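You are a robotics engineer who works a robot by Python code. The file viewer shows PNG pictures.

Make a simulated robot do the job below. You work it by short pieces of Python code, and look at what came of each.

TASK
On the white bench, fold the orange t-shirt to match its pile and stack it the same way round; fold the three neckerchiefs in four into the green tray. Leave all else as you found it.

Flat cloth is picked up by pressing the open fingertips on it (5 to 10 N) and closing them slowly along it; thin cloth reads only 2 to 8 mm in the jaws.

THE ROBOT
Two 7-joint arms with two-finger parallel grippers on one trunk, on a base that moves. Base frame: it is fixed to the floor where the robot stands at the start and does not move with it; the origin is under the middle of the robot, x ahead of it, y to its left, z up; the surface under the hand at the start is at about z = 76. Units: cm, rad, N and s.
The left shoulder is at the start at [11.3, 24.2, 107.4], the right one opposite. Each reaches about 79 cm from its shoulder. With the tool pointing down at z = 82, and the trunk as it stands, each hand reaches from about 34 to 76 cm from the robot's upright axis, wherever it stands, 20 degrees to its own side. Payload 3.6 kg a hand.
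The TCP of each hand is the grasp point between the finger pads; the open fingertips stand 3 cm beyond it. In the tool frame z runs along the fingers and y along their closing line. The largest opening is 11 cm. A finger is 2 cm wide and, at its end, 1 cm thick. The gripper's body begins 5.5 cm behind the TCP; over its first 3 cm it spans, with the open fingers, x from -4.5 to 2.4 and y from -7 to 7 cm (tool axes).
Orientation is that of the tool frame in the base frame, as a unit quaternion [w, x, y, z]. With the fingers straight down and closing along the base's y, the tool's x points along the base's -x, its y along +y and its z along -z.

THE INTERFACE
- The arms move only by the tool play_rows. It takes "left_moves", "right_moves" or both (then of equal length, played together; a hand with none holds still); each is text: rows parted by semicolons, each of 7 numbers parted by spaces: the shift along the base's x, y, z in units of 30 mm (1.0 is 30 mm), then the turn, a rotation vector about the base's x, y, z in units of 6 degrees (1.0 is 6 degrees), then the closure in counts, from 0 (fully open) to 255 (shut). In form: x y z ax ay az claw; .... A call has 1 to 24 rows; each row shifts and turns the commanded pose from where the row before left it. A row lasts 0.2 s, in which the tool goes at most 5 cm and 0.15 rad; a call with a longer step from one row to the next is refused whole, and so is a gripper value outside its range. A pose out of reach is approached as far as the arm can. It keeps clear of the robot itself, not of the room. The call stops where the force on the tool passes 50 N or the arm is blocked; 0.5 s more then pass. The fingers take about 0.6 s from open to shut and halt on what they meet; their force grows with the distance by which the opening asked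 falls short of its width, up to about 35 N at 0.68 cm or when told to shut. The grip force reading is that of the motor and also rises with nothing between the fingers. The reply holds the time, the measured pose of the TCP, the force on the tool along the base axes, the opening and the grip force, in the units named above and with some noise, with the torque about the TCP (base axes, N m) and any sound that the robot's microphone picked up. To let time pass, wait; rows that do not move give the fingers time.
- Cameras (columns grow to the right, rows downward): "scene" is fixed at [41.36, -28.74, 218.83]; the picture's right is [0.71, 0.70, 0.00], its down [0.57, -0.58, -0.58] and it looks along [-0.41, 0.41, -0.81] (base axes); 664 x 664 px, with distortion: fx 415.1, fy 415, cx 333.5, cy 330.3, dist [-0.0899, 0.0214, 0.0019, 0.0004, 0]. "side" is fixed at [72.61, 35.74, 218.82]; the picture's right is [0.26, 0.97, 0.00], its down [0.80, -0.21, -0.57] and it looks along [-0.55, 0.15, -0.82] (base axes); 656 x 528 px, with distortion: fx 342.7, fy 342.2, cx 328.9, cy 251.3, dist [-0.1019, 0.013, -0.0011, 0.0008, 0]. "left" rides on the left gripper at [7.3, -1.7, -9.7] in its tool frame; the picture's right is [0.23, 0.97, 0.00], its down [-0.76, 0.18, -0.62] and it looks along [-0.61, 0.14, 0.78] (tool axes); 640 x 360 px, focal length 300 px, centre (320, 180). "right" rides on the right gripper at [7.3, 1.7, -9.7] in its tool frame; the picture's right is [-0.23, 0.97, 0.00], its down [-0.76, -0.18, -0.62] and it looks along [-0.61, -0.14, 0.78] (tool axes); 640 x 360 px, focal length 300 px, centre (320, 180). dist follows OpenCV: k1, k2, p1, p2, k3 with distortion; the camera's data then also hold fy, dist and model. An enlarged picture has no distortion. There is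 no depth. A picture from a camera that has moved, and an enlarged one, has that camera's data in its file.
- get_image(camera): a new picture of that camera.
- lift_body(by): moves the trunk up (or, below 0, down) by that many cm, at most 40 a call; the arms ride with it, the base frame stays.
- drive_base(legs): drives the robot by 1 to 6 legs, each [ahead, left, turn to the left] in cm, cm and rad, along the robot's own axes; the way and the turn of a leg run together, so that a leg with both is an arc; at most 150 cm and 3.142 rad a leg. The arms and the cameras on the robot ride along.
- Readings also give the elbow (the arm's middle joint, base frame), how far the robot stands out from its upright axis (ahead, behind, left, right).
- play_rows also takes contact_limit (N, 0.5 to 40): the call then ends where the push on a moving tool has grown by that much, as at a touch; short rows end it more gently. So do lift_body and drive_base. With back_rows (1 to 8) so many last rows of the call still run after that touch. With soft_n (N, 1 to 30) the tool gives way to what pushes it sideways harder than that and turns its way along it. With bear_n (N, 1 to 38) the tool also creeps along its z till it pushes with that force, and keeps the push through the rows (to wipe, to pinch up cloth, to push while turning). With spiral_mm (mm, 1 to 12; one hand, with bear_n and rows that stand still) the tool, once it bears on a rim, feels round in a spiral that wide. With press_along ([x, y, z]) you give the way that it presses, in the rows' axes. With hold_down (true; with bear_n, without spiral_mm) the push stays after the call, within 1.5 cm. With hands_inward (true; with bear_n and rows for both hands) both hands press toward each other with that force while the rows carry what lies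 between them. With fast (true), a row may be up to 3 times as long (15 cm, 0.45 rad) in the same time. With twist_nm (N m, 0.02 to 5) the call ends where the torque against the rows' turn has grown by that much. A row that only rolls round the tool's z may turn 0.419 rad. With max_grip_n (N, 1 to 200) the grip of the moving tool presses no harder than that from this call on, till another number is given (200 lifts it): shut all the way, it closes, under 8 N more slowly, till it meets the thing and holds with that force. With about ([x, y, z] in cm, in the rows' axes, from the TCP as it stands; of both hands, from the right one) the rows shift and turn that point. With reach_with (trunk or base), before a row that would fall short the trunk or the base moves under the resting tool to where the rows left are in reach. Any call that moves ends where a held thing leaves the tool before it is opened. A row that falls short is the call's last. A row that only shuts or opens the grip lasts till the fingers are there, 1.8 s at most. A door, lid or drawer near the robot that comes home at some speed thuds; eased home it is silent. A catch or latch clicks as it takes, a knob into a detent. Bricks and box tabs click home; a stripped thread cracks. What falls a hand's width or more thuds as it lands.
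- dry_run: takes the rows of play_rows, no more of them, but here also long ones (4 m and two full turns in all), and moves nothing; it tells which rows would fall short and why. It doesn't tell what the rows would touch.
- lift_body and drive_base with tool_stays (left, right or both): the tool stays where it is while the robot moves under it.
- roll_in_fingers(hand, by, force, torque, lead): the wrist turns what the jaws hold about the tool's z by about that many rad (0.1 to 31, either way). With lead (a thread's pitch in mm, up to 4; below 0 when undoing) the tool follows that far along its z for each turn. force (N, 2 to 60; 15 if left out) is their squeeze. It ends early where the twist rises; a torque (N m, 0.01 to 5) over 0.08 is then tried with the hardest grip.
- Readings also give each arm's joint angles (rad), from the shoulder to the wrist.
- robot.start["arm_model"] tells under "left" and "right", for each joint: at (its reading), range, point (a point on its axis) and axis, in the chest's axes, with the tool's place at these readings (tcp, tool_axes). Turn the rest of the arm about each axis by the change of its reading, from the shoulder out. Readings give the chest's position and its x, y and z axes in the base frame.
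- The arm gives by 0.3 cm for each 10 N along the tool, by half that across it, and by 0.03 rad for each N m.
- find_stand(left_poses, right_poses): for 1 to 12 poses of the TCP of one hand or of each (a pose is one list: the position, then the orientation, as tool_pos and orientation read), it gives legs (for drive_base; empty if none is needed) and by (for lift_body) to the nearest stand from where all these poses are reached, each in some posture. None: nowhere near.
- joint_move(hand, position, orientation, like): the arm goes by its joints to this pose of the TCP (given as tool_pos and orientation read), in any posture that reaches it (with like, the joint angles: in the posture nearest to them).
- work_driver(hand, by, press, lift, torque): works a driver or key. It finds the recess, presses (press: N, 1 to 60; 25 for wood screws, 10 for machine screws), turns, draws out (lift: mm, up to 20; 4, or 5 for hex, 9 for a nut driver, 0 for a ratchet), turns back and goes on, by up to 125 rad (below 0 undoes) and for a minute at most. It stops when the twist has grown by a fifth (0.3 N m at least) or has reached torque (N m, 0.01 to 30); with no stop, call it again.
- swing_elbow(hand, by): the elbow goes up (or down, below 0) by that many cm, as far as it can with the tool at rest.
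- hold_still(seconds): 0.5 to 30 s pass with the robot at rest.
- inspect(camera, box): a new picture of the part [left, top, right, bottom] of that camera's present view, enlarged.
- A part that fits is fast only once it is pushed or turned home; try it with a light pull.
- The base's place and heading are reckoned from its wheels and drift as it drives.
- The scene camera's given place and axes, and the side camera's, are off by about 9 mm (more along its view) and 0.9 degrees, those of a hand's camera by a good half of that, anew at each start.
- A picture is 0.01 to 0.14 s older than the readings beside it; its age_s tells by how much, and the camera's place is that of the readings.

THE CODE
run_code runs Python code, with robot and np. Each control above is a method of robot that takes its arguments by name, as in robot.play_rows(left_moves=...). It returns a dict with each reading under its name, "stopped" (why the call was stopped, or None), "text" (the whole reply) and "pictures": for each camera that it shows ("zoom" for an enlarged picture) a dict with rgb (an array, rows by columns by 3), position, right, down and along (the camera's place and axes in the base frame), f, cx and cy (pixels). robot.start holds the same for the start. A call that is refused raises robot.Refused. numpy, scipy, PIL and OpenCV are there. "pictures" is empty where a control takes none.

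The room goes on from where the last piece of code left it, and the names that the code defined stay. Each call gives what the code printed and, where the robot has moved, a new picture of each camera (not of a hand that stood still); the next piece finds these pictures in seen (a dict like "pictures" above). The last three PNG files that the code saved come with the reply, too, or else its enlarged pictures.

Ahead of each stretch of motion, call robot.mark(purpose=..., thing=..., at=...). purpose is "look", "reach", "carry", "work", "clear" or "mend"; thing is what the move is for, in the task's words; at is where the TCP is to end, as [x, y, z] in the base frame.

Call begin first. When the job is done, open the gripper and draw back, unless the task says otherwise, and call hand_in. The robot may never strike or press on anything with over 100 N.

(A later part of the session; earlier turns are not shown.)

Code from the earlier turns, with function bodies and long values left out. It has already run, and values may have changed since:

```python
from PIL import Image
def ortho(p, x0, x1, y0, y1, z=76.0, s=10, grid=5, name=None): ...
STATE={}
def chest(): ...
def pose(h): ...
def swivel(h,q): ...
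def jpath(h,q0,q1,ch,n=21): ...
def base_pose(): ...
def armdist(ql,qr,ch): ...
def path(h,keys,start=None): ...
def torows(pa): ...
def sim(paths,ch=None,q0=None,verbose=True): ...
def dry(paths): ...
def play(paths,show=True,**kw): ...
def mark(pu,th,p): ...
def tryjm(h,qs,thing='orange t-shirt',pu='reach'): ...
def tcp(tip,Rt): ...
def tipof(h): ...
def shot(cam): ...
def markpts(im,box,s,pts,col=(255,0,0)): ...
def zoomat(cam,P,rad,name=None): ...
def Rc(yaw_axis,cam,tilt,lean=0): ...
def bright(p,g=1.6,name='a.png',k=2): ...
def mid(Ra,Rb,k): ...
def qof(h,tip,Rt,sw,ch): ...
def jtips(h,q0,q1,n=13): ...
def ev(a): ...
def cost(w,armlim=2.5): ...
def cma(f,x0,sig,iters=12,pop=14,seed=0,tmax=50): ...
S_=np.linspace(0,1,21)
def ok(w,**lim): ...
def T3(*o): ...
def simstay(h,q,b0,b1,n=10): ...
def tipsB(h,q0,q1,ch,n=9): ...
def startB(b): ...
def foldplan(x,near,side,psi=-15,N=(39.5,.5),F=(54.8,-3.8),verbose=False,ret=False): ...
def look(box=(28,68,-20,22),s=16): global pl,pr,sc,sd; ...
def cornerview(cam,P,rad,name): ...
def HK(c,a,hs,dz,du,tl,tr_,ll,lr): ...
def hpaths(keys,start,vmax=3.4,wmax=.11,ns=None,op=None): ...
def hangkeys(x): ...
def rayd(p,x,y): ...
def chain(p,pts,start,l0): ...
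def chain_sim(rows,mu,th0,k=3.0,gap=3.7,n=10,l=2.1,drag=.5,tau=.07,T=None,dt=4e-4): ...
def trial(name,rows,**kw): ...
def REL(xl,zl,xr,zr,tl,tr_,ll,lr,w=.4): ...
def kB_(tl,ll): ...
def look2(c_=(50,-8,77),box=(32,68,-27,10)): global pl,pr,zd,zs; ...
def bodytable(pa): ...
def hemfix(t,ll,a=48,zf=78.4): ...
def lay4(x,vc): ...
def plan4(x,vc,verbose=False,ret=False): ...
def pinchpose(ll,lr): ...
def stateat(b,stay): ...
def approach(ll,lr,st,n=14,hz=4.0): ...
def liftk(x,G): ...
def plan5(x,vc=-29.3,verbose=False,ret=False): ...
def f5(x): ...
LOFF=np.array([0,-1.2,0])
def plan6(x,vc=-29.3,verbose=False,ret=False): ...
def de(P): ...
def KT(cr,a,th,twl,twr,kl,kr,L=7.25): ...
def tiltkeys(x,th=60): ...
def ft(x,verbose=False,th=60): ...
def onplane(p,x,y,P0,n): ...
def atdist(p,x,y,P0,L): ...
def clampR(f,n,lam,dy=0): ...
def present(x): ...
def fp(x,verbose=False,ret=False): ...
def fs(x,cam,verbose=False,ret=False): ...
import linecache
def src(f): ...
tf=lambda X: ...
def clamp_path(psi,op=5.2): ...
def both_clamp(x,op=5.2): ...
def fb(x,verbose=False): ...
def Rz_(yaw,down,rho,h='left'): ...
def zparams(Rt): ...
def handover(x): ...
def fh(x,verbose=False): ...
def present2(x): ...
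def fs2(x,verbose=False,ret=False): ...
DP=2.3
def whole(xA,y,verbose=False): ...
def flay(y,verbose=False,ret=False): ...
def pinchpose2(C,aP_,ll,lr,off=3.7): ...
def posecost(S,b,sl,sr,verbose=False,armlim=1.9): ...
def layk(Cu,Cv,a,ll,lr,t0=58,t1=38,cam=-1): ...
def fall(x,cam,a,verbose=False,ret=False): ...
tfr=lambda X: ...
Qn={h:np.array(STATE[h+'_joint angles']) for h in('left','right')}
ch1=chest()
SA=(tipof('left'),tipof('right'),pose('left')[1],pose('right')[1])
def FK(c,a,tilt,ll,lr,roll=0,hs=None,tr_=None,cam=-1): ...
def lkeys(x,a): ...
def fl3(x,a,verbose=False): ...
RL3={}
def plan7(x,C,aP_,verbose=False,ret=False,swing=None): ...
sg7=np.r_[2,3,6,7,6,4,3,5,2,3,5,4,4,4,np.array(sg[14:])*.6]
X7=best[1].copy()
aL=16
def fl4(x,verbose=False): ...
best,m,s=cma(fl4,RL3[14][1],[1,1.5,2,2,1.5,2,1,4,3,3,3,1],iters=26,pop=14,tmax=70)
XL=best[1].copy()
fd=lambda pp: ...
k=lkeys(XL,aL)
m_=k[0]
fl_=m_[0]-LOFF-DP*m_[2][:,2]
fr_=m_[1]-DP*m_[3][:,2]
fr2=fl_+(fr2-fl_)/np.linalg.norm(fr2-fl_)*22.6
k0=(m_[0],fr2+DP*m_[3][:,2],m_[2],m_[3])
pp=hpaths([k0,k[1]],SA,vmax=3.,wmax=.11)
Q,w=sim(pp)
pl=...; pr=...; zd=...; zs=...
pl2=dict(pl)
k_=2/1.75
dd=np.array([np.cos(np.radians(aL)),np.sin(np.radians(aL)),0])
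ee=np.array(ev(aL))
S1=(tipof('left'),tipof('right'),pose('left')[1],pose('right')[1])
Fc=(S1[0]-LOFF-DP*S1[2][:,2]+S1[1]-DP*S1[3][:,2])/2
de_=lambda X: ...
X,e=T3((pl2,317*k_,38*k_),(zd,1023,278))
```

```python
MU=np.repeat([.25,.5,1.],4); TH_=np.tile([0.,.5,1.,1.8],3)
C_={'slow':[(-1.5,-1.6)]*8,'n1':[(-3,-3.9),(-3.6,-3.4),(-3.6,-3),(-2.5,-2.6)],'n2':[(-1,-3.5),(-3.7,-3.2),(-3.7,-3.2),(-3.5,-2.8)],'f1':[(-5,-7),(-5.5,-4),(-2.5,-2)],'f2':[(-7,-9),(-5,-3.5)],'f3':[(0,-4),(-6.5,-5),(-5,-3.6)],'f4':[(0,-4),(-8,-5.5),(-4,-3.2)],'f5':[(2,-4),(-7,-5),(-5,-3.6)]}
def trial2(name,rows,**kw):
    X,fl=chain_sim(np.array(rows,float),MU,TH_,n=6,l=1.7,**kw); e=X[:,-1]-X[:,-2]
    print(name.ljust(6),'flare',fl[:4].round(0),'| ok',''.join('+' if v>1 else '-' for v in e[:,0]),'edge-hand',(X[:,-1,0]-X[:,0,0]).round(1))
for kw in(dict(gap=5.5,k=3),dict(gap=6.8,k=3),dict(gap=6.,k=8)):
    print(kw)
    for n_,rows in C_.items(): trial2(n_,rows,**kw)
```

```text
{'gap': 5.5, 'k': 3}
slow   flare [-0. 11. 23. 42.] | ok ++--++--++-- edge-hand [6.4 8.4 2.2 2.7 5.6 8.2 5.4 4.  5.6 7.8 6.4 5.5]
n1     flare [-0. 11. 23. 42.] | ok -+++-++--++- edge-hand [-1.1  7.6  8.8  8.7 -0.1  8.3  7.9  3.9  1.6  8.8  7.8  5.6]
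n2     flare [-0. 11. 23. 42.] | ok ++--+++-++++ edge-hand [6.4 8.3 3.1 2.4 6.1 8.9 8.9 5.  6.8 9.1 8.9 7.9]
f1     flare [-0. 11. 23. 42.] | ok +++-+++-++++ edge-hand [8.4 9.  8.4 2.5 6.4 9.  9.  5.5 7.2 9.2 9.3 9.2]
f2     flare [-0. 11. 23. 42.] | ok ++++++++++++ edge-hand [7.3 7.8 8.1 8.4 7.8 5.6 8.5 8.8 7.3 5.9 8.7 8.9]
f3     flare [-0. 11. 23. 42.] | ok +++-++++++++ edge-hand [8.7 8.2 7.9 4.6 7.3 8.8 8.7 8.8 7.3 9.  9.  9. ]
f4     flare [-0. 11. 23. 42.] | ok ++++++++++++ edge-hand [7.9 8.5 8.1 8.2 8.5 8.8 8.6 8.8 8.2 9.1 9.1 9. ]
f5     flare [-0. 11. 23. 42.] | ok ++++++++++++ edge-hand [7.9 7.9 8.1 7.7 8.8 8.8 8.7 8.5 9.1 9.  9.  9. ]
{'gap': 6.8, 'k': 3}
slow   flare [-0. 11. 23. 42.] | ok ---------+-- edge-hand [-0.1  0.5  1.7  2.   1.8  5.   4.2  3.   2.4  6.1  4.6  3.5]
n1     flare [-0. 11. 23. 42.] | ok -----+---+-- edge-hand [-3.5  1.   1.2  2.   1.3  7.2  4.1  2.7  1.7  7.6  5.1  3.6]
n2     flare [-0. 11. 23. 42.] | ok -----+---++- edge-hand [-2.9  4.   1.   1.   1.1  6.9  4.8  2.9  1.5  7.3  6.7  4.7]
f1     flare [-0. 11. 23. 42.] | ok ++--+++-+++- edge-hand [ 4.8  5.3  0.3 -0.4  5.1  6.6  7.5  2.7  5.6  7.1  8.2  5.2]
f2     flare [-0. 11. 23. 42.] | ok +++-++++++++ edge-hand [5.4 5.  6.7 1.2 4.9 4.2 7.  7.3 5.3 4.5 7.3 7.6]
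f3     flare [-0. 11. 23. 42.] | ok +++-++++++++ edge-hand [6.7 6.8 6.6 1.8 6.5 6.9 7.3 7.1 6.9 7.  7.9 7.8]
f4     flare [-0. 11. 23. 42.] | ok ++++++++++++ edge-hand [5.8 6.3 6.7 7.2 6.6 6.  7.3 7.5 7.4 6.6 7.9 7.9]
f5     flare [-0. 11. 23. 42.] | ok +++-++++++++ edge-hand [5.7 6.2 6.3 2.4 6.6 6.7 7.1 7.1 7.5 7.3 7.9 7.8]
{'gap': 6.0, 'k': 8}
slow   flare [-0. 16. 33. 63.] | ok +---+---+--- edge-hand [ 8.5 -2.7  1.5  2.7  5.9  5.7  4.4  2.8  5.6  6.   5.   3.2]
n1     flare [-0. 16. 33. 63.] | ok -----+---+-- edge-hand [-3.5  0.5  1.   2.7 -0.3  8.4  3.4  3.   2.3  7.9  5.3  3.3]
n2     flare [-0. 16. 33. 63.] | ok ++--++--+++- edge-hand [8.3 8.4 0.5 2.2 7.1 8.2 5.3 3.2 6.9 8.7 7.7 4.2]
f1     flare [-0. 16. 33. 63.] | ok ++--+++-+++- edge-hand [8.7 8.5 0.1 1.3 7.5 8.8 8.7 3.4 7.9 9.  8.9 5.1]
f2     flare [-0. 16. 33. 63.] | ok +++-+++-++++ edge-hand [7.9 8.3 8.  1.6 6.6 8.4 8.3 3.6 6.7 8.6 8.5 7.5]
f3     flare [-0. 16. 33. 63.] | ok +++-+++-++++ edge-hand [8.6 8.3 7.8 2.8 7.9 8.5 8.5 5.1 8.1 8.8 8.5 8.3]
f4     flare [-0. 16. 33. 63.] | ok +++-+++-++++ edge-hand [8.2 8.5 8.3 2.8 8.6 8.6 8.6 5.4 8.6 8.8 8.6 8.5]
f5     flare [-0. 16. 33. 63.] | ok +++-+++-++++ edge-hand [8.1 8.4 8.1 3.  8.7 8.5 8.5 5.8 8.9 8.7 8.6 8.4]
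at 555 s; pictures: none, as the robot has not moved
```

```python
ll_,lr_=XL[2],XL[3]
def RELT(x,h,tilt,w=0,ll=None,lr=None):
    return (S1[0]+dd*x+ee*w+[0,0,76.5+h-S1[0][2]],S1[1]+dd*x-ee*w+[0,0,76.5+h-S1[1][2]],Rc(aL,1,tilt,ll_ if ll is None else ll),Rc(aL,-1,tilt,lr_ if lr is None else lr))
kF=[RELT(0,10.9,56,.1),RELT(-8,5.5,47,.15),RELT(-11.8,2.9,41,.15)]; kS=[RELT(-13.6,1.45,39,.15)]
Q,w=sim(hpaths(kF+kS,S1,ns=[3,4,2,2])); ppF=hpaths(kF,S1,ns=[1,1,1]); print(torows(ppF['left']),torows(ppF['right']),bodytable(ppF['left']),bodytable(hpaths(kF+kS,S1,ns=[3,4,2,2])['right']))
if ok(w,pile=2.4):
    mark('work','yellow neckerchief',tcp(kS[0][1],kS[0][3])); r=play(ppF,fast=True,show=False); print(r['stopped'])
    if not r['stopped']:
        S2=(tipof('left'),tipof('right'),pose('left')[1],pose('right')[1]); r=play(hpaths(kS,S2,ns=[3]))
    look2(c_=(53,0,77),box=(36,70,-18,18)); zd=zoomat('side',[53,0,77],15); bright(zd,1.1,'d.png',2)
```

```text
sim 11 rows {'l.post': (3.31, 3), 'l.table': (4.43, 11), 'l.camarm': (3.13, 9), 'r.table': (4.43, 11), 'r.pile': (2.67, 11)}
    left [ 0.24  0.71 -1.    2.03  0.3  -1.66  0.51] sw 48
    right [ 1.2   0.1  -2.    1.43  0.63 -1.15  0.28] sw 84
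['0.0608 0.0698 -1.2294 -0.7270 1.5035 -0.0330 255', '-2.3338 -1.0748 -1.6776 -0.6363 1.3584 -0.0000 255', '-1.0791 -0.5055 -0.7942 -0.4242 0.9056 0.0000 255'] ['0.0883 0.0032 -1.2232 -0.6998 1.4451 0.0244 255', '-2.3197 -1.1050 -1.6777 -0.6363 1.3584 -0.0000 255', '-1.0792 -0.5055 -0.7943 -0.4242 0.9056 0.0000 255'] 4.55 3.3
None
   left joints allow a turn about the tool's z of : [4.538, -2.967]
   right joints allow a turn about the tool's z of : [3.665, -3.665]
l tcp [44.2   7.43 80.18] z [ 0.63  0.09 -0.77] y [0.75 0.21 0.63] open 0.22 grip 27.5 F [ 0.92 -0.55  0.2 ] 
    q [ 0.24  0.72 -1.    2.03  0.3  -1.66  0.52] elb [ 22.  32. 100.] camarm 3.2
r tcp [ 50.48 -13.08  80.2 ] z [ 0.63  0.08 -0.78] y [-0.75 -0.21 -0.63] open 0.22 grip 34.9 F [ 0.11  0.08 -0.5 ] 
    q [ 1.2   0.1  -1.99  1.43  0.64 -1.16  0.28] elb [ 31. -38. 109.] pile 2.8
at 558 s; pictures: scene, right, left, side, o.png, h.png, d.png
```

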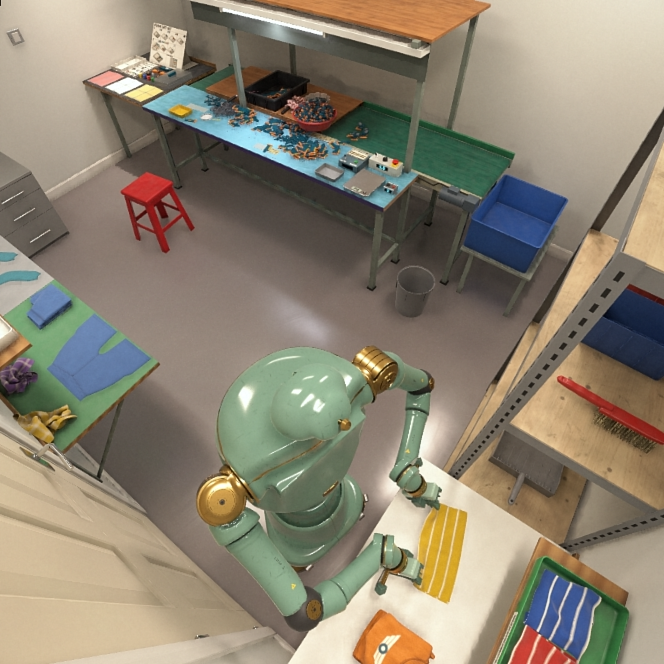

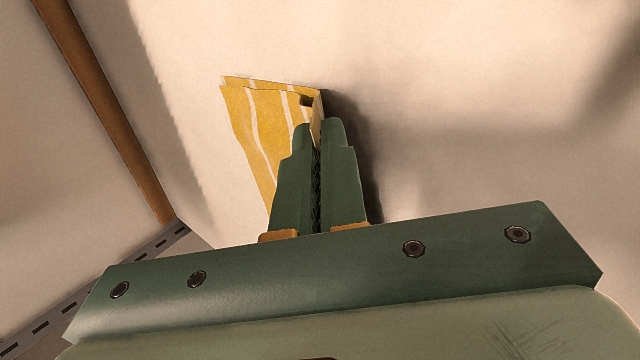

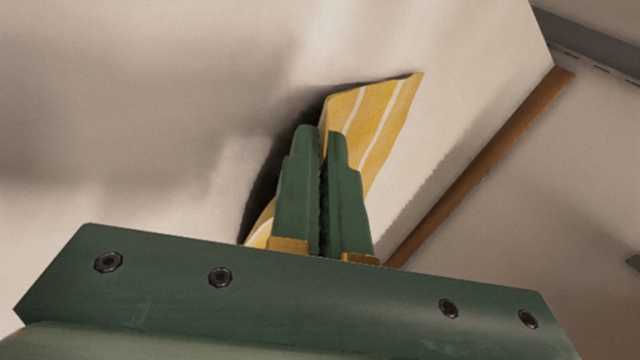

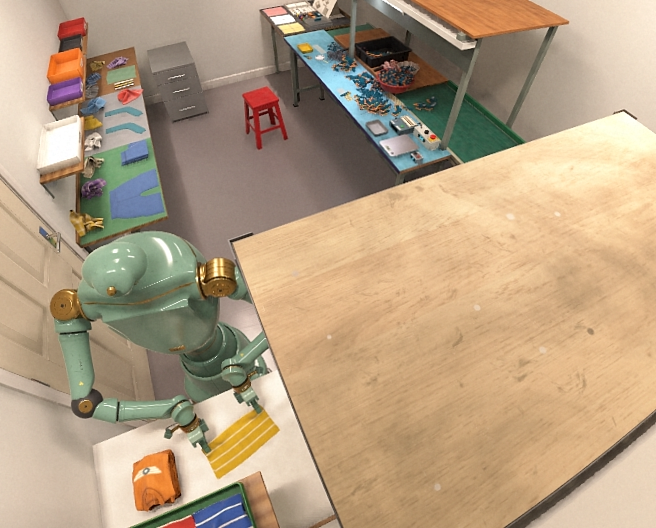

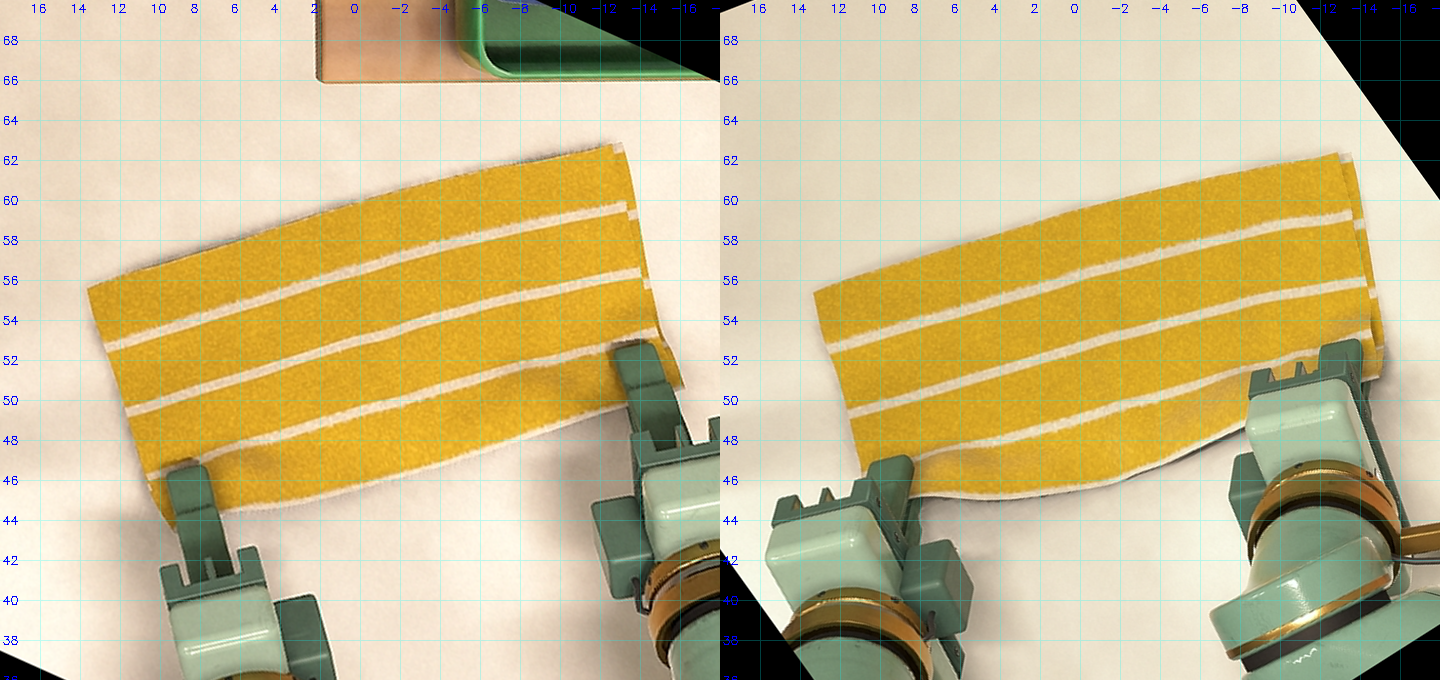

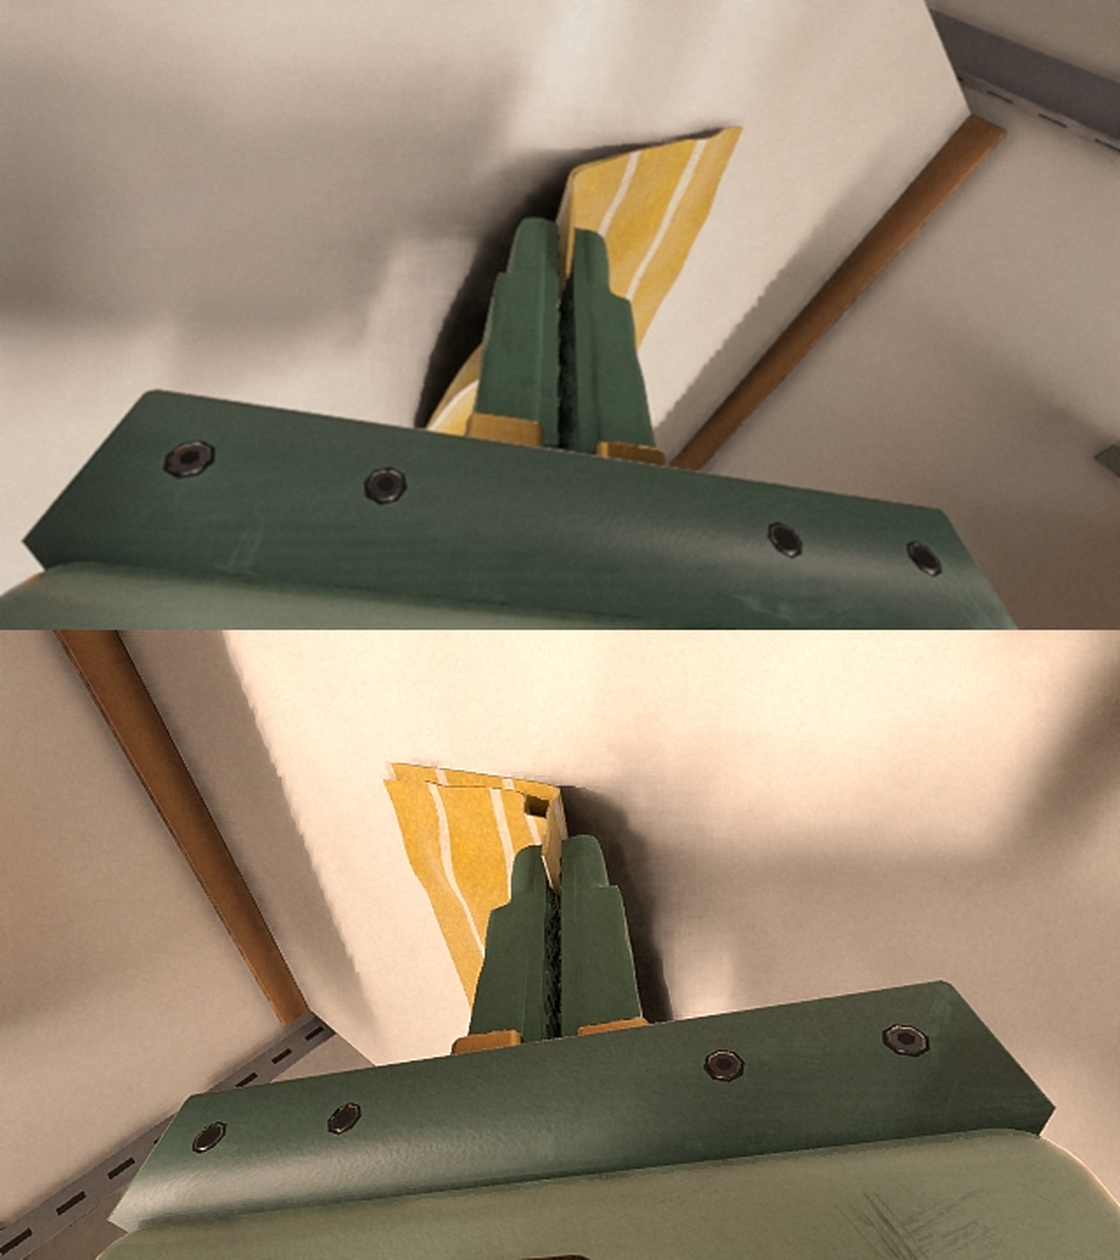

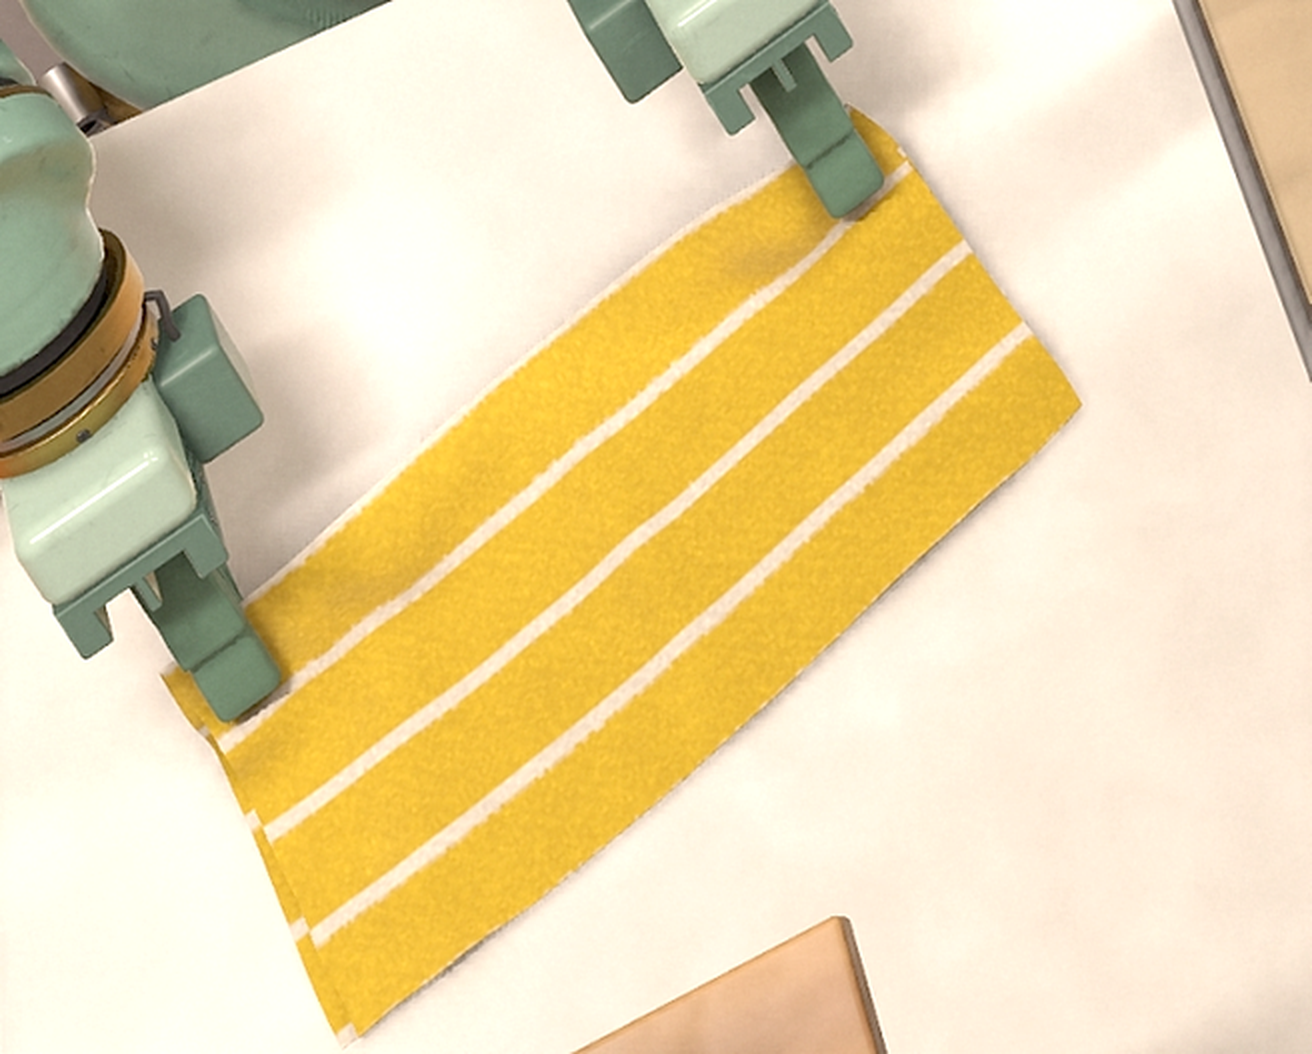

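```python
bnow=base_pose(); CS=(53.2,-0.9); aP=-74.5
def fpn(x,vb=False): return posecost(pinchpose2(CS,aP,x[2],x[3]),bnow,x[0],x[1],vb)[0]+.001*max(0,x[1]-5)**2+.003*(x[2]-14)**2+.003*(x[3]-34)**2
bp,_,_=cma(fpn,[25,25,12,35],[8,8,4,4],iters=25,pop=14,tmax=15); print(round(bp[0],2),bp[1]); fpn(bp[1],True)
def f7b(z,verbose=False): 
    return plan7(np.r_[bnow[0],bnow[1],bnow[2]*100,z],CS,aP,verbose)
z0=np.r_[bp[1],X7[7:]]; z0[5:8]=[56,-6,-2]; print(f7b(z0,True))
best,m,s=cma(f7b,z0,sg7[3:],iters=50,pop=20,tmax=120); print(round(best[0],2),best[1]); f7b(best[1],True); Z7=best[1].copy()
```

```text
1.22 [35.22 37.68 13.62 38.59]
    {'r.torso': 1.2, 'r.jl': 0.28, 'arms': 2.2} [ 0.64  0.28 -0.74  1.35  0.9  -1.8  -1.5 ] [ 0.76 -0.12 -1.47  1.19  0.4  -1.21  1.41]
sim 9 rows {'l.camarm': (3.99, 7), 'l.turn': (-0.07, 6), 'r.wall': (2.62, 9), 'r.torso': (3.03, 1), 'r.camarm': (4.48, 5), 'r.step': (-0.09, 2), 'r.turn': (-0.07, 9), 'arms': (2.73, 1)}
    left [ 0.28  0.32 -0.59  2.23  0.02 -1.53 -0.35] sw 20
    right [ 1.23  0.4  -1.62  1.89  0.17 -0.93  0.24] sw 73
sim 15 rows {'l.shelf': (3.1, 15), 'l.torso': (1.8, 5), 'l.camarm': (3.36, 15), 'l.step': (-2.95, 3), 'l.turn': (-0.06, 15), 'r.wall': (-4.01, 6), 'r.shelf': (4.51, 14), 'r.camarm': (4.3, 5), 'r.step': (-2.91, 3), 'r.turn': (-0.06, 15), 'arms': (1.91, 5)}
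    left [ 1.38 -0.25 -0.32  0.87  0.96 -1.94 -0.34] sw 10
    right [ 1.84  0.26 -1.6   0.88  2.11 -1.46 -0.74] sw 92
58.06214378335467
2.16 [ 25.75  13.1   13.37  39.95 -47.03  57.41  -5.02   1.89  66.02  -1.23  30.32   7.23 -10.01 -20.74  -9.36  -2.02 -24.87   5.42 -25.84   8.79  80.36  -8.7   18.45  -0.54
  61.84]
sim 8 rows {'l.torso': (2.48, 5), 'l.camarm': (3.78, 8), 'l.turn': (-0.12, 8), 'r.torso': (1.21, 1), 'r.camarm': (4.03, 5), 'r.step': (-0.19, 2), 'r.turn': (-0.13, 6), 'arms': (2.89, 1)}
    left [ 0.31  0.23 -0.56  2.17  0.01 -1.66 -0.32] sw 15
    right [ 0.97  0.33 -1.26  1.8   0.41 -0.85 -0.33] sw 53
sim 15 rows {'l.shelf': (2.67, 15), 'l.torso': (3.41, 3), 'l.camarm': (3.57, 15), 'l.step': (-4.25, 3), 'l.turn': (-0.06, 15), 'r.wall': (3.41, 8), 'r.shelf': (4.56, 14), 'r.camarm': (3.43, 4), 'r.step': (-4.22, 3), 'r.turn': (-0.06, 15), 'arms': (1.9, 4)}
    left [ 1.35 -0.24 -0.28  0.92  0.99 -1.9  -0.4 ] sw 8
    right [ 1.6   0.16 -0.99  0.87  1.67 -1.83 -0.6 ] sw 56
at 558 s; pictures: none, as the robot has not moved
```

```python
Qn={h:np.array(STATE[h+'_joint angles']) for h in('left','right')}; ch1=chest()
tl,tr,Rl,Rr=pinchpose2(CS,aP,13.4,39.5); print(tl,tr)
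pL,RL=pose('left'); pR,RR=pose('right'); wd=-dd*.72+np.array([0,0,.69])
def rel_keys(p,R0,R1,lift):
    return [(2,p+[0,0,.35],None,1.8),(1,None,None,None),(3,p+[0,0,.35]+wd*4,None,2.),(3,lift,R1,3.4)]
RL1=Rc(aL-10,1,26,-4); RR1=Rc(aL-12,-1,32,6)
kL=rel_keys(pL,RL,RL1,tcp([46.5,7,85],RL1)); kR=rel_keys(pR,RR,RR1,tcp([49.3,-12.3,84.5],RR1))
paL=path('left',kL); paR=path('right',kR); Q,w=sim({'left':paL,'right':paR})
tlA=tl+[0,0,4.5]; trA=tr-dd*1.4+[0,0,4.8]
Rm=mid(RR1,Rr,.5); pa2=path('right',[(7,tcp([47.5,-8,83.5],Rm),Rm,4.5),(7,tcp(trA,Rr),Rr,5.4)],paR[-1]); sim({'right':pa2},q0=Q)
for sw in(24,30):
    ql=qof('left',tlA,Rl,sw,ch1); print(ql,jpath('left',Q['left'],ql,ch1),jtips('left',Q['left'],ql,7).round(1).tolist(),min(armdist(Q['left']+(ql-Q['left'])*s,Q['right'],ch1) for s in S_).round(1))
for sw in(13,20,27):
    qr=qof('right',trA,Rr,sw,ch1); print(qr,jpath('right',Q['right'],qr,ch1),jtips('right',Q['right'],qr,7).round(1).tolist(),min(armdist(ql,Q['right']+(qr-Q['right'])*s,ch1) for s in S_).round(1))
```

```text
[57.7  -0.85 76.73] [50.38 -1.68 77.14]
sim 9 rows {'l.table': (4.57, 1), 'l.torso': (4.7, 6), 'l.camarm': (2.14, 9), 'r.table': (4.62, 1), 'r.camarm': (4.43, 6), 'r.pile': (2.86, 1)}
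    left [ 0.35  0.8  -0.83  2.22  0.89 -1.84  0.29] sw 56
    right [ 1.3   0.21 -1.87  1.71  0.92 -1.29  0.34] sw 82
sim 14 rows {'r.torso': (3.21, 14), 'r.camarm': (4.53, 1), 'arms': (1.57, 14)}
    right [ 0.83 -0.03 -1.51  1.44  0.53 -1.42  1.54] sw 43
[ 0.59  0.19 -0.56  1.47  0.91 -2.05 -1.48] (np.float64(2.4), np.float64(84.2), {'post': 5.3, 'rackshelf': 18.3, 'wall': 47.2, 'shelf': 9.9, 'table': 12.6, 'torso': 6.6, 'camarm': 2.1, 'pile': 18.3, 'back': 26.5}) [[46.5, 7.0, 85.0], [49.8, 6.3, 84.4], [52.5, 5.5, 83.9], [54.7, 4.4, 83.3], [56.3, 3.1, 82.7], [57.3, 1.3, 82.0], [57.6, -0.8, 81.3]] 6.2
[ 0.63  0.25 -0.65  1.47  0.98 -2.02 -1.43] (np.float64(2.1), np.float64(84.2), {'post': 4.7, 'rackshelf': 18.3, 'wall': 47.2, 'shelf': 9.9, 'table': 12.4, 'torso': 7.7, 'camarm': 2.1, 'pile': 18.3, 'back': 26.5}) [[46.5, 7.0, 85.0], [49.5, 6.3, 84.2], [52.0, 5.5, 83.5], [54.1, 4.4, 82.9], [55.8, 3.0, 82.3], [56.9, 1.2, 81.8], [57.6, -0.8, 81.3]] 6.2
[ 0.51 -0.11 -1.13  1.45  0.28 -1.42  1.16] (np.float64(3.3), np.float64(84.3), {'post': 19.5, 'rackshelf': 31.6, 'wall': 8.2, 'shelf': 21.0, 'table': 9.4, 'torso': -0.6, 'camarm': 4.5, 'pile': 8.4, 'back': 40.0}) [[49.3, -12.3, 84.5], [49.3, -7.9, 84.9], [49.4, -4.6, 85.3], [49.6, -2.3, 85.5], [49.7, -1.3, 85.2], [49.6, -1.3, 84.1], [49.0, -2.1, 82.0]] 2.7
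[ 0.59 -0.08 -1.22  1.45  0.34 -1.43  1.25] (np.float64(2.5), np.float64(84.3), {'post': 19.5, 'rackshelf': 32.0, 'wall': 8.2, 'shelf': 21.0, 'table': 9.4, 'torso': 0.4, 'camarm': 4.5, 'pile': 8.4, 'back': 40.0}) [[49.3, -12.3, 84.5], [49.4, -8.5, 84.7], [49.4, -5.5, 84.9], [49.6, -3.4, 84.9], [49.6, -2.1, 84.5], [49.5, -1.8, 83.6], [49.0, -2.1, 82.0]] 3.3
[ 0.66 -0.06 -1.31  1.45  0.4  -1.43  1.34] (np.float64(1.8), np.float64(84.3), {'post': 19.5, 'rackshelf': 32.3, 'wall': 8.2, 'shelf': 21.0, 'table': 9.4, 'torso': 1.4, 'camarm': 4.5, 'pile': 8.4, 'back': 40.0}) [[49.3, -12.3, 84.5], [49.4, -9.0, 84.5], [49.5, -6.3, 84.5], [49.6, -4.3, 84.4], [49.6, -2.9, 84.0], [49.4, -2.2, 83.3], [49.0, -2.1, 82.0]] 3.8
at 558 s; pictures: none, as the robot has not moved
```

```python
bestc=None
for a_,t_,l_,P in((aL,39,-5,[44.5,7,83]),(aL-6,40,-10,[45,7,83]),(aL-10,42,-8,[45,7.5,83]),(aL-6,44,-12,[45.5,7,83]),(aL-12,36,-14,[46,7,83])):
    RL1=Rc(a_,1,t_,l_); Rh=mid(RL,RL1,.55)
    paL=path('left',[(2,pL+[0,0,.35],None,1.8),(1,None,None,None),(3,tcp(tipof('left')+[0,0,.35]+wd*3.7,Rh),Rh,2.),(3,tcp(P,RL1),RL1,3.4)])
    Q,w=sim({'left':paL,'right':paR},verbose=False); ql=qof('left',tlA,Rl,26,ch1); jp=jpath('left',Q['left'],ql,ch1); print(a_,t_,l_,w['l.camarm'],w['l.post'],w['l.torso'],jp[2]['camarm'],jp[2]['post'],jtips('left',Q['left'],ql)[:,2].min().round(1))
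    c_=-min(w['l.camarm'][0],jp[2]['camarm'],w['l.post'][0],jp[2]['post'])
    if bestc is None or c_<bestc[0]-.05: bestc=(c_,paL,w)
c_,paL,w=bestc
if ok(w,pile=2.4):
    mark('clear','yellow neckerchief',paR[-1][0]); r=play({'left':paL,'right':paR}); look2(c_=(53,0,77),box=(36,70,-18,18)); zd=zoomat('side',[53,0,77],15); bright(zd,1.1,'d.png',2)
```

```text
16 39 -5 (2.0, 9) (11.08, 1) (4.93, 7) 1.8 6.8 81.0
10 40 -10 (3.15, 3) (10.16, 9) (5.15, 6) 3.2 5.9 81.2
6 42 -8 (3.15, 3) (9.64, 9) (4.95, 6) 3.3 5.8 81.2
10 44 -12 (3.15, 3) (9.87, 9) (4.69, 6) 3.4 5.9 81.1
4 36 -14 (3.15, 3) (6.57, 9) (6.39, 6) 4.0 4.1 81.3
   left joints allow a turn about the tool's z of : [4.363, -3.142]
   right joints allow a turn about the tool's z of : [3.665, -3.84]
l tcp [43.06  7.24 85.34] z [ 0.65 -0.06 -0.75] y [0.75 0.13 0.64] open 3.46 grip 0.0 F [ 0.77 -0.23  0.1 ] 
    q [ 0.24  0.87 -1.    2.25  0.33 -1.58  0.43] elb [ 22.  36. 103.] camarm 3.4
r tcp [ 47.76 -12.68  87.08] z [ 0.52  0.15 -0.84] y [-0.84 -0.06 -0.53] open 3.4 grip 0.1 F [ 0.2  -0.03  0.1 ] 
    q [ 1.3   0.21 -1.87  1.71  0.91 -1.29  0.35] elb [ 31. -42. 113.] camarm 4.6
at 560 s; pictures: scene, right, left, side, o.png, h.png, d.png
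```

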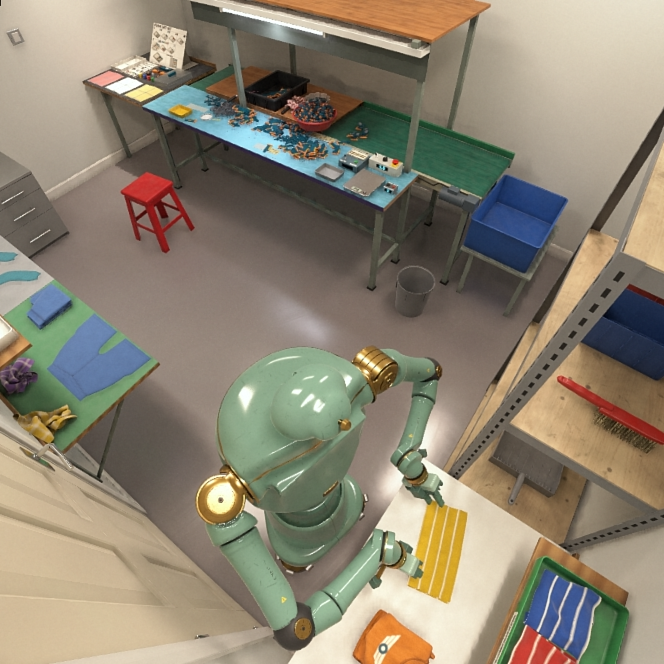

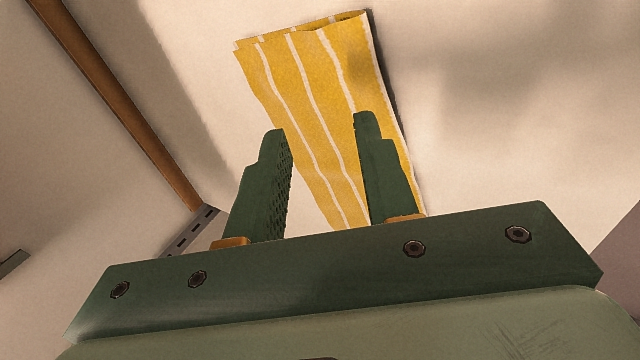

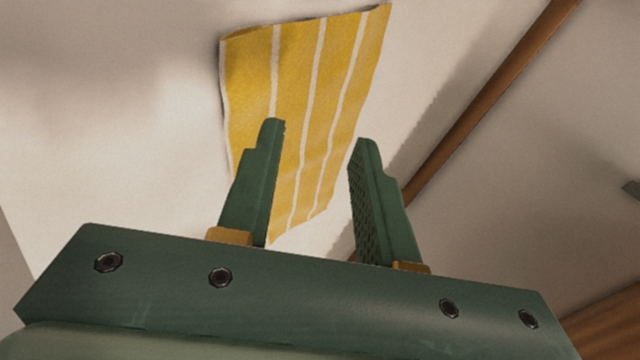

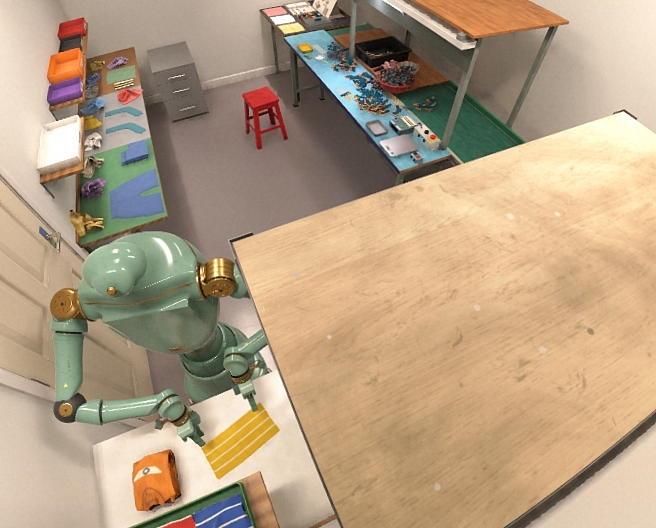

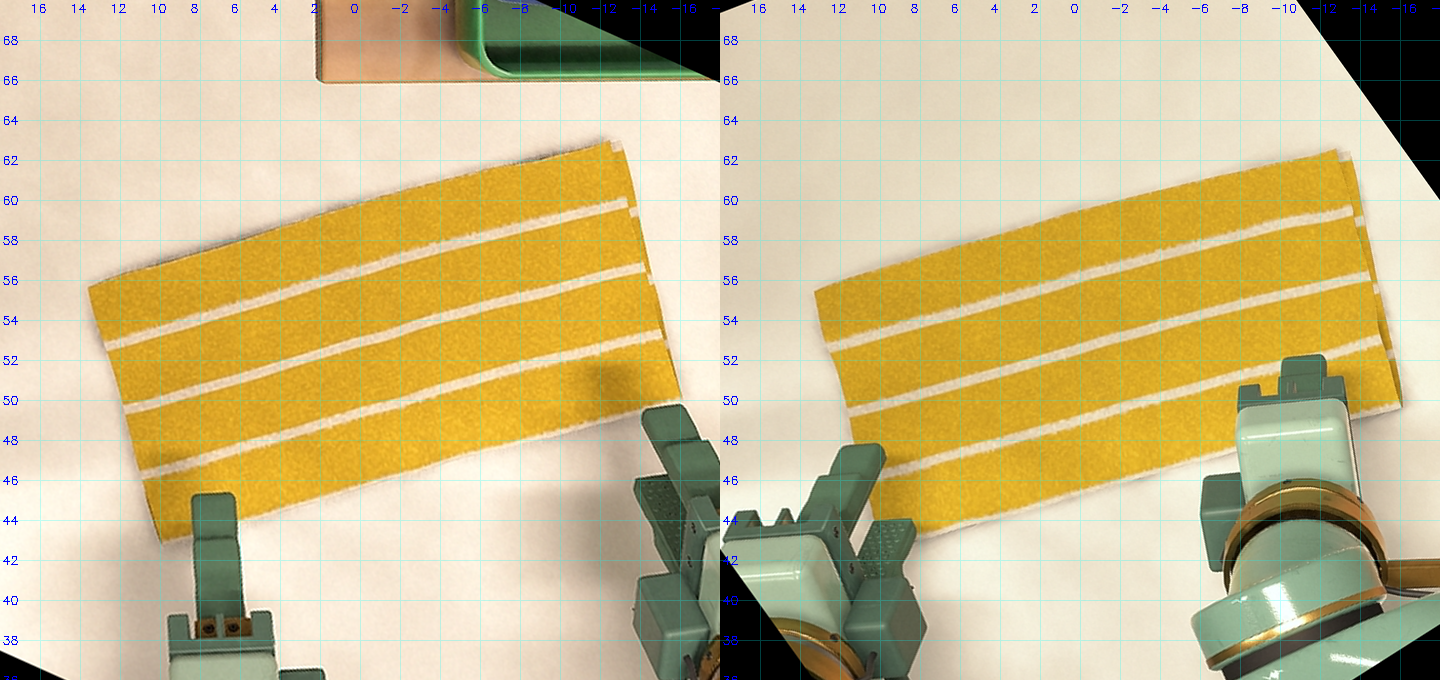

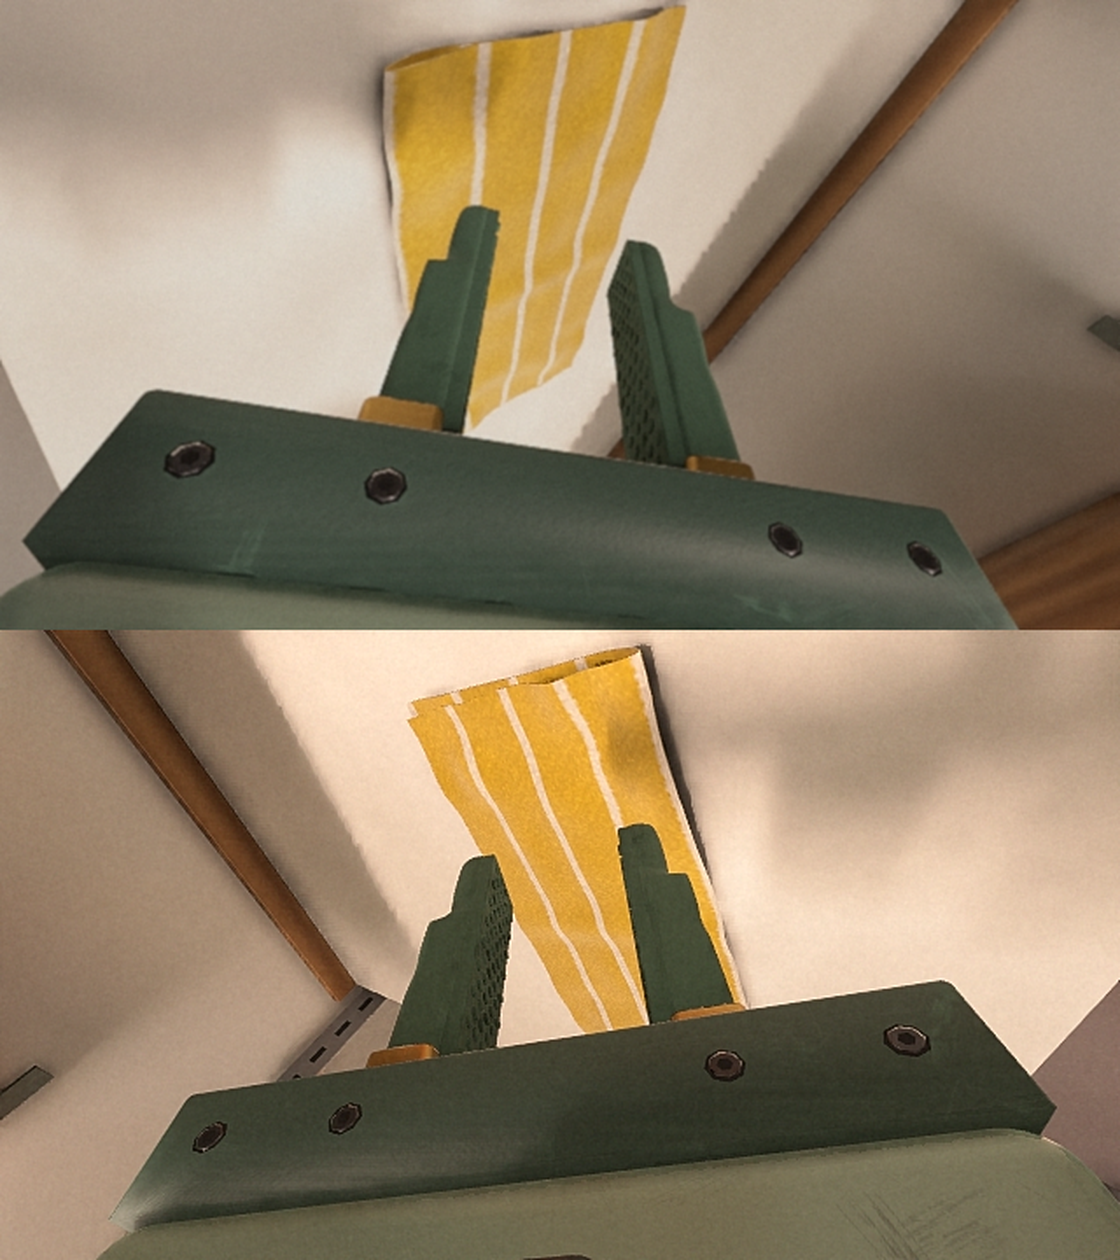

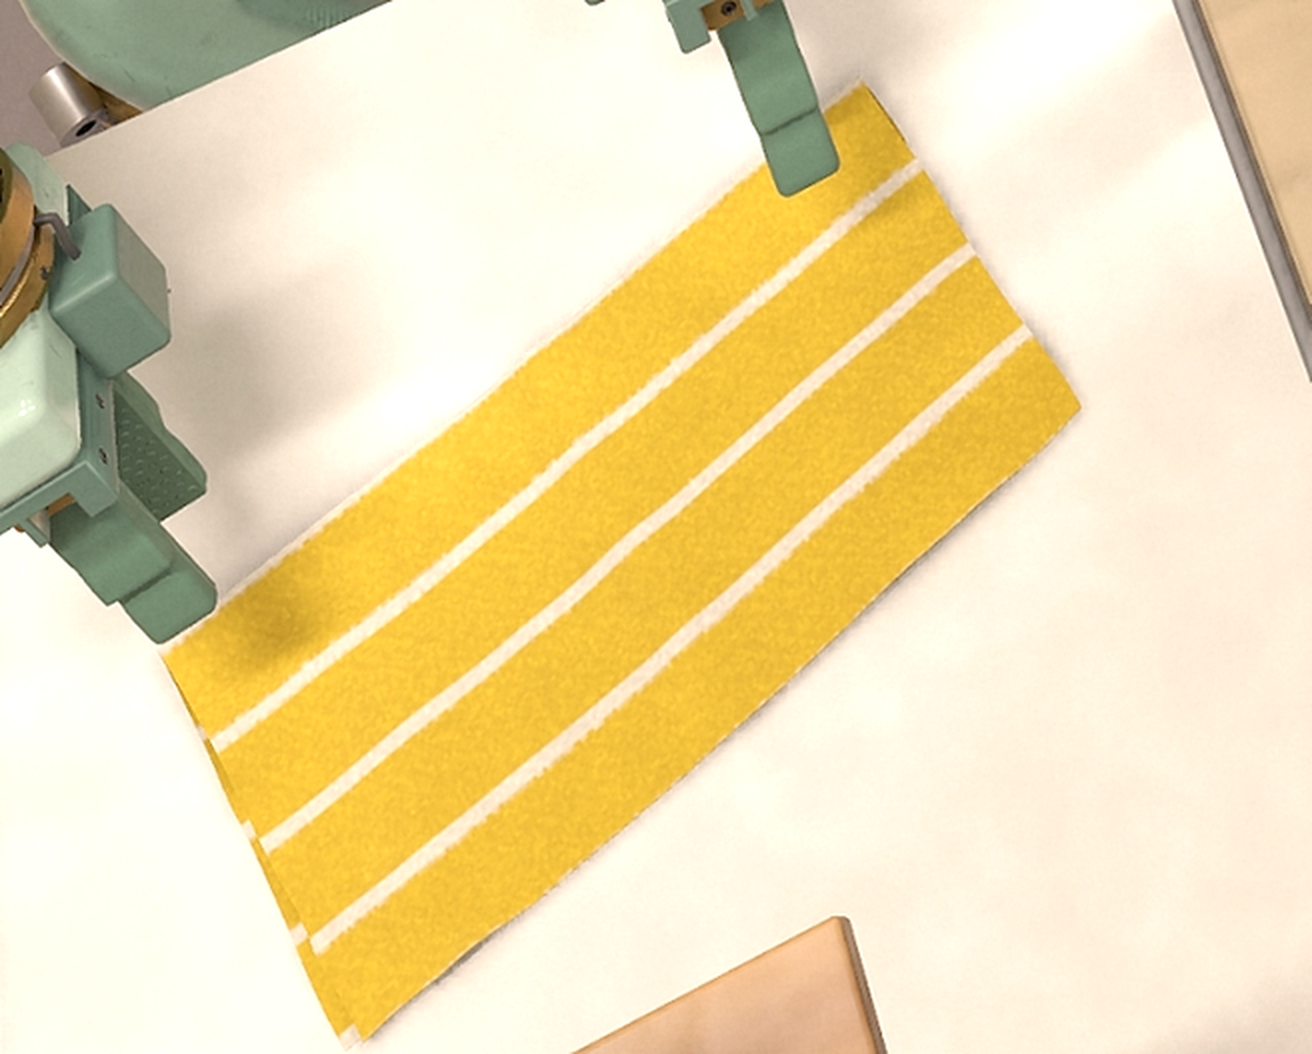

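```python
Qn={h:np.array(STATE[h+'_joint angles']) for h in('left','right')}; ch1=chest()
CS=(52.75,-1.45); aP=-74.6; tl,tr,Rl,Rr=pinchpose2(CS,aP,13.5,38.5,off=3.75); print(tl,tr)
tlA=tl+[0,0,5]; trA=tr-dd*.4+[0,0,5]
ql=qof('left',tlA,Rl,27,ch1); jl=jpath('left',Qn['left'],ql,ch1); zl_=jtips('left',Qn['left'],ql)[:,2].min(); dl_=min(armdist(Qn['left']+(ql-Qn['left'])*s,Qn['right'],ch1) for s in S_)
qr=qof('right',trA,Rr,25,ch1); jr=jpath('right',Qn['right'],qr,ch1); zr_=jtips('right',Qn['right'],qr)[:,2].min(); dr_=min(armdist(ql,Qn['right']+(qr-Qn['right'])*s,ch1) for s in S_)
print(jl,zl_,dl_); print(jr,zr_,dr_)
if min(jl[2].values())>3 and zl_>80 and dl_>3 and jr[2]['torso']>.8 and jr[2]['wall']>4 and zr_>80 and dr_>1.8:
    r=tryjm('left',[ql],thing='yellow neckerchief',pu='reach')
    if r and not r['stopped']: r=tryjm('right',[qr],thing='yellow neckerchief',pu='reach')
    print([round(swivel(h,np.array(STATE[h+'_joint angles']))) for h in('left','right')])
    pl=shot('left'); pr=shot('right'); box=(39,67,-19,17); a=ortho(pl,*box,z=76.65,s=20,grid=2); b=ortho(pr,*box,z=76.65,s=20,grid=2)
    markpts(a,box,20,[tl+ee*2.7,tl-ee*2.7]); markpts(b,box,20,[tr+ee*2.7,tr-ee*2.7]); Image.fromarray(np.hstack([a,b])).save('o.png')
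```

```text
[57.3  -1.4  76.73] [49.89 -2.24 77.12]
(np.float64(3.6), np.float64(84.0), {'post': 6.0, 'rackshelf': 19.8, 'wall': 46.6, 'shelf': 9.8, 'table': 8.8, 'torso': 6.7, 'camarm': 3.1, 'pile': 17.9, 'back': 26.9}) 81.39119460985121 5.687592597456012
(np.float64(2.1), np.float64(84.6), {'post': 19.7, 'rackshelf': 31.9, 'wall': 8.2, 'shelf': 21.0, 'table': 9.9, 'torso': 1.2, 'camarm': 4.6, 'pile': 8.4, 'back': 40.1}) 82.20963979439406 2.6756375392517757
l tcp [56.54 -1.5  84.74] z [ 0.23  0.06 -0.97] y [ 0.27 -0.96  0.  ] open 3.46 grip 0.0 F [0.21 0.07 0.1 ] 
    q [ 0.62  0.23 -0.63  1.5   0.98 -2.07 -1.41] elb [31. 17. 99.] camarm 6.8
r tcp [ 47.76 -12.71  87.08] z [ 0.52  0.14 -0.84] y [-0.84 -0.06 -0.53] open 3.4 grip 0.1 F [ 0.3  -0.05  0.  ] 
    q [ 1.3   0.21 -1.87  1.71  0.91 -1.29  0.34] elb [ 31. -42. 113.] camarm 4.6
accepted [ 0.62  0.22 -0.62  1.49  0.96 -2.07 -1.42] 562.5
l tcp [56.56 -1.49 84.77] z [ 0.23  0.06 -0.97] y [ 0.27 -0.96 -0.  ] open 3.46 grip 0.0 F [ 0.36 -0.26  0.  ] 
    q [ 0.62  0.23 -0.64  1.5   0.98 -2.07 -1.41] elb [31. 17. 99.] camarm 6.8
r tcp [47.69 -2.91 84.53] z [ 0.6   0.17 -0.78] y [-0.26  0.96  0.  ] open 3.4 grip 0.0 F [0.11 0.08 0.2 ] 
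    q [ 0.67 -0.07 -1.28  1.44  0.43 -1.45  1.32] elb [ 22. -31.  99.] torso 1.4
accepted [ 0.65 -0.07 -1.26  1.44  0.42 -1.45  1.3 ] 564.1
[28, 27]
at 564 s; pictures: scene, right, left, side, o.png
```

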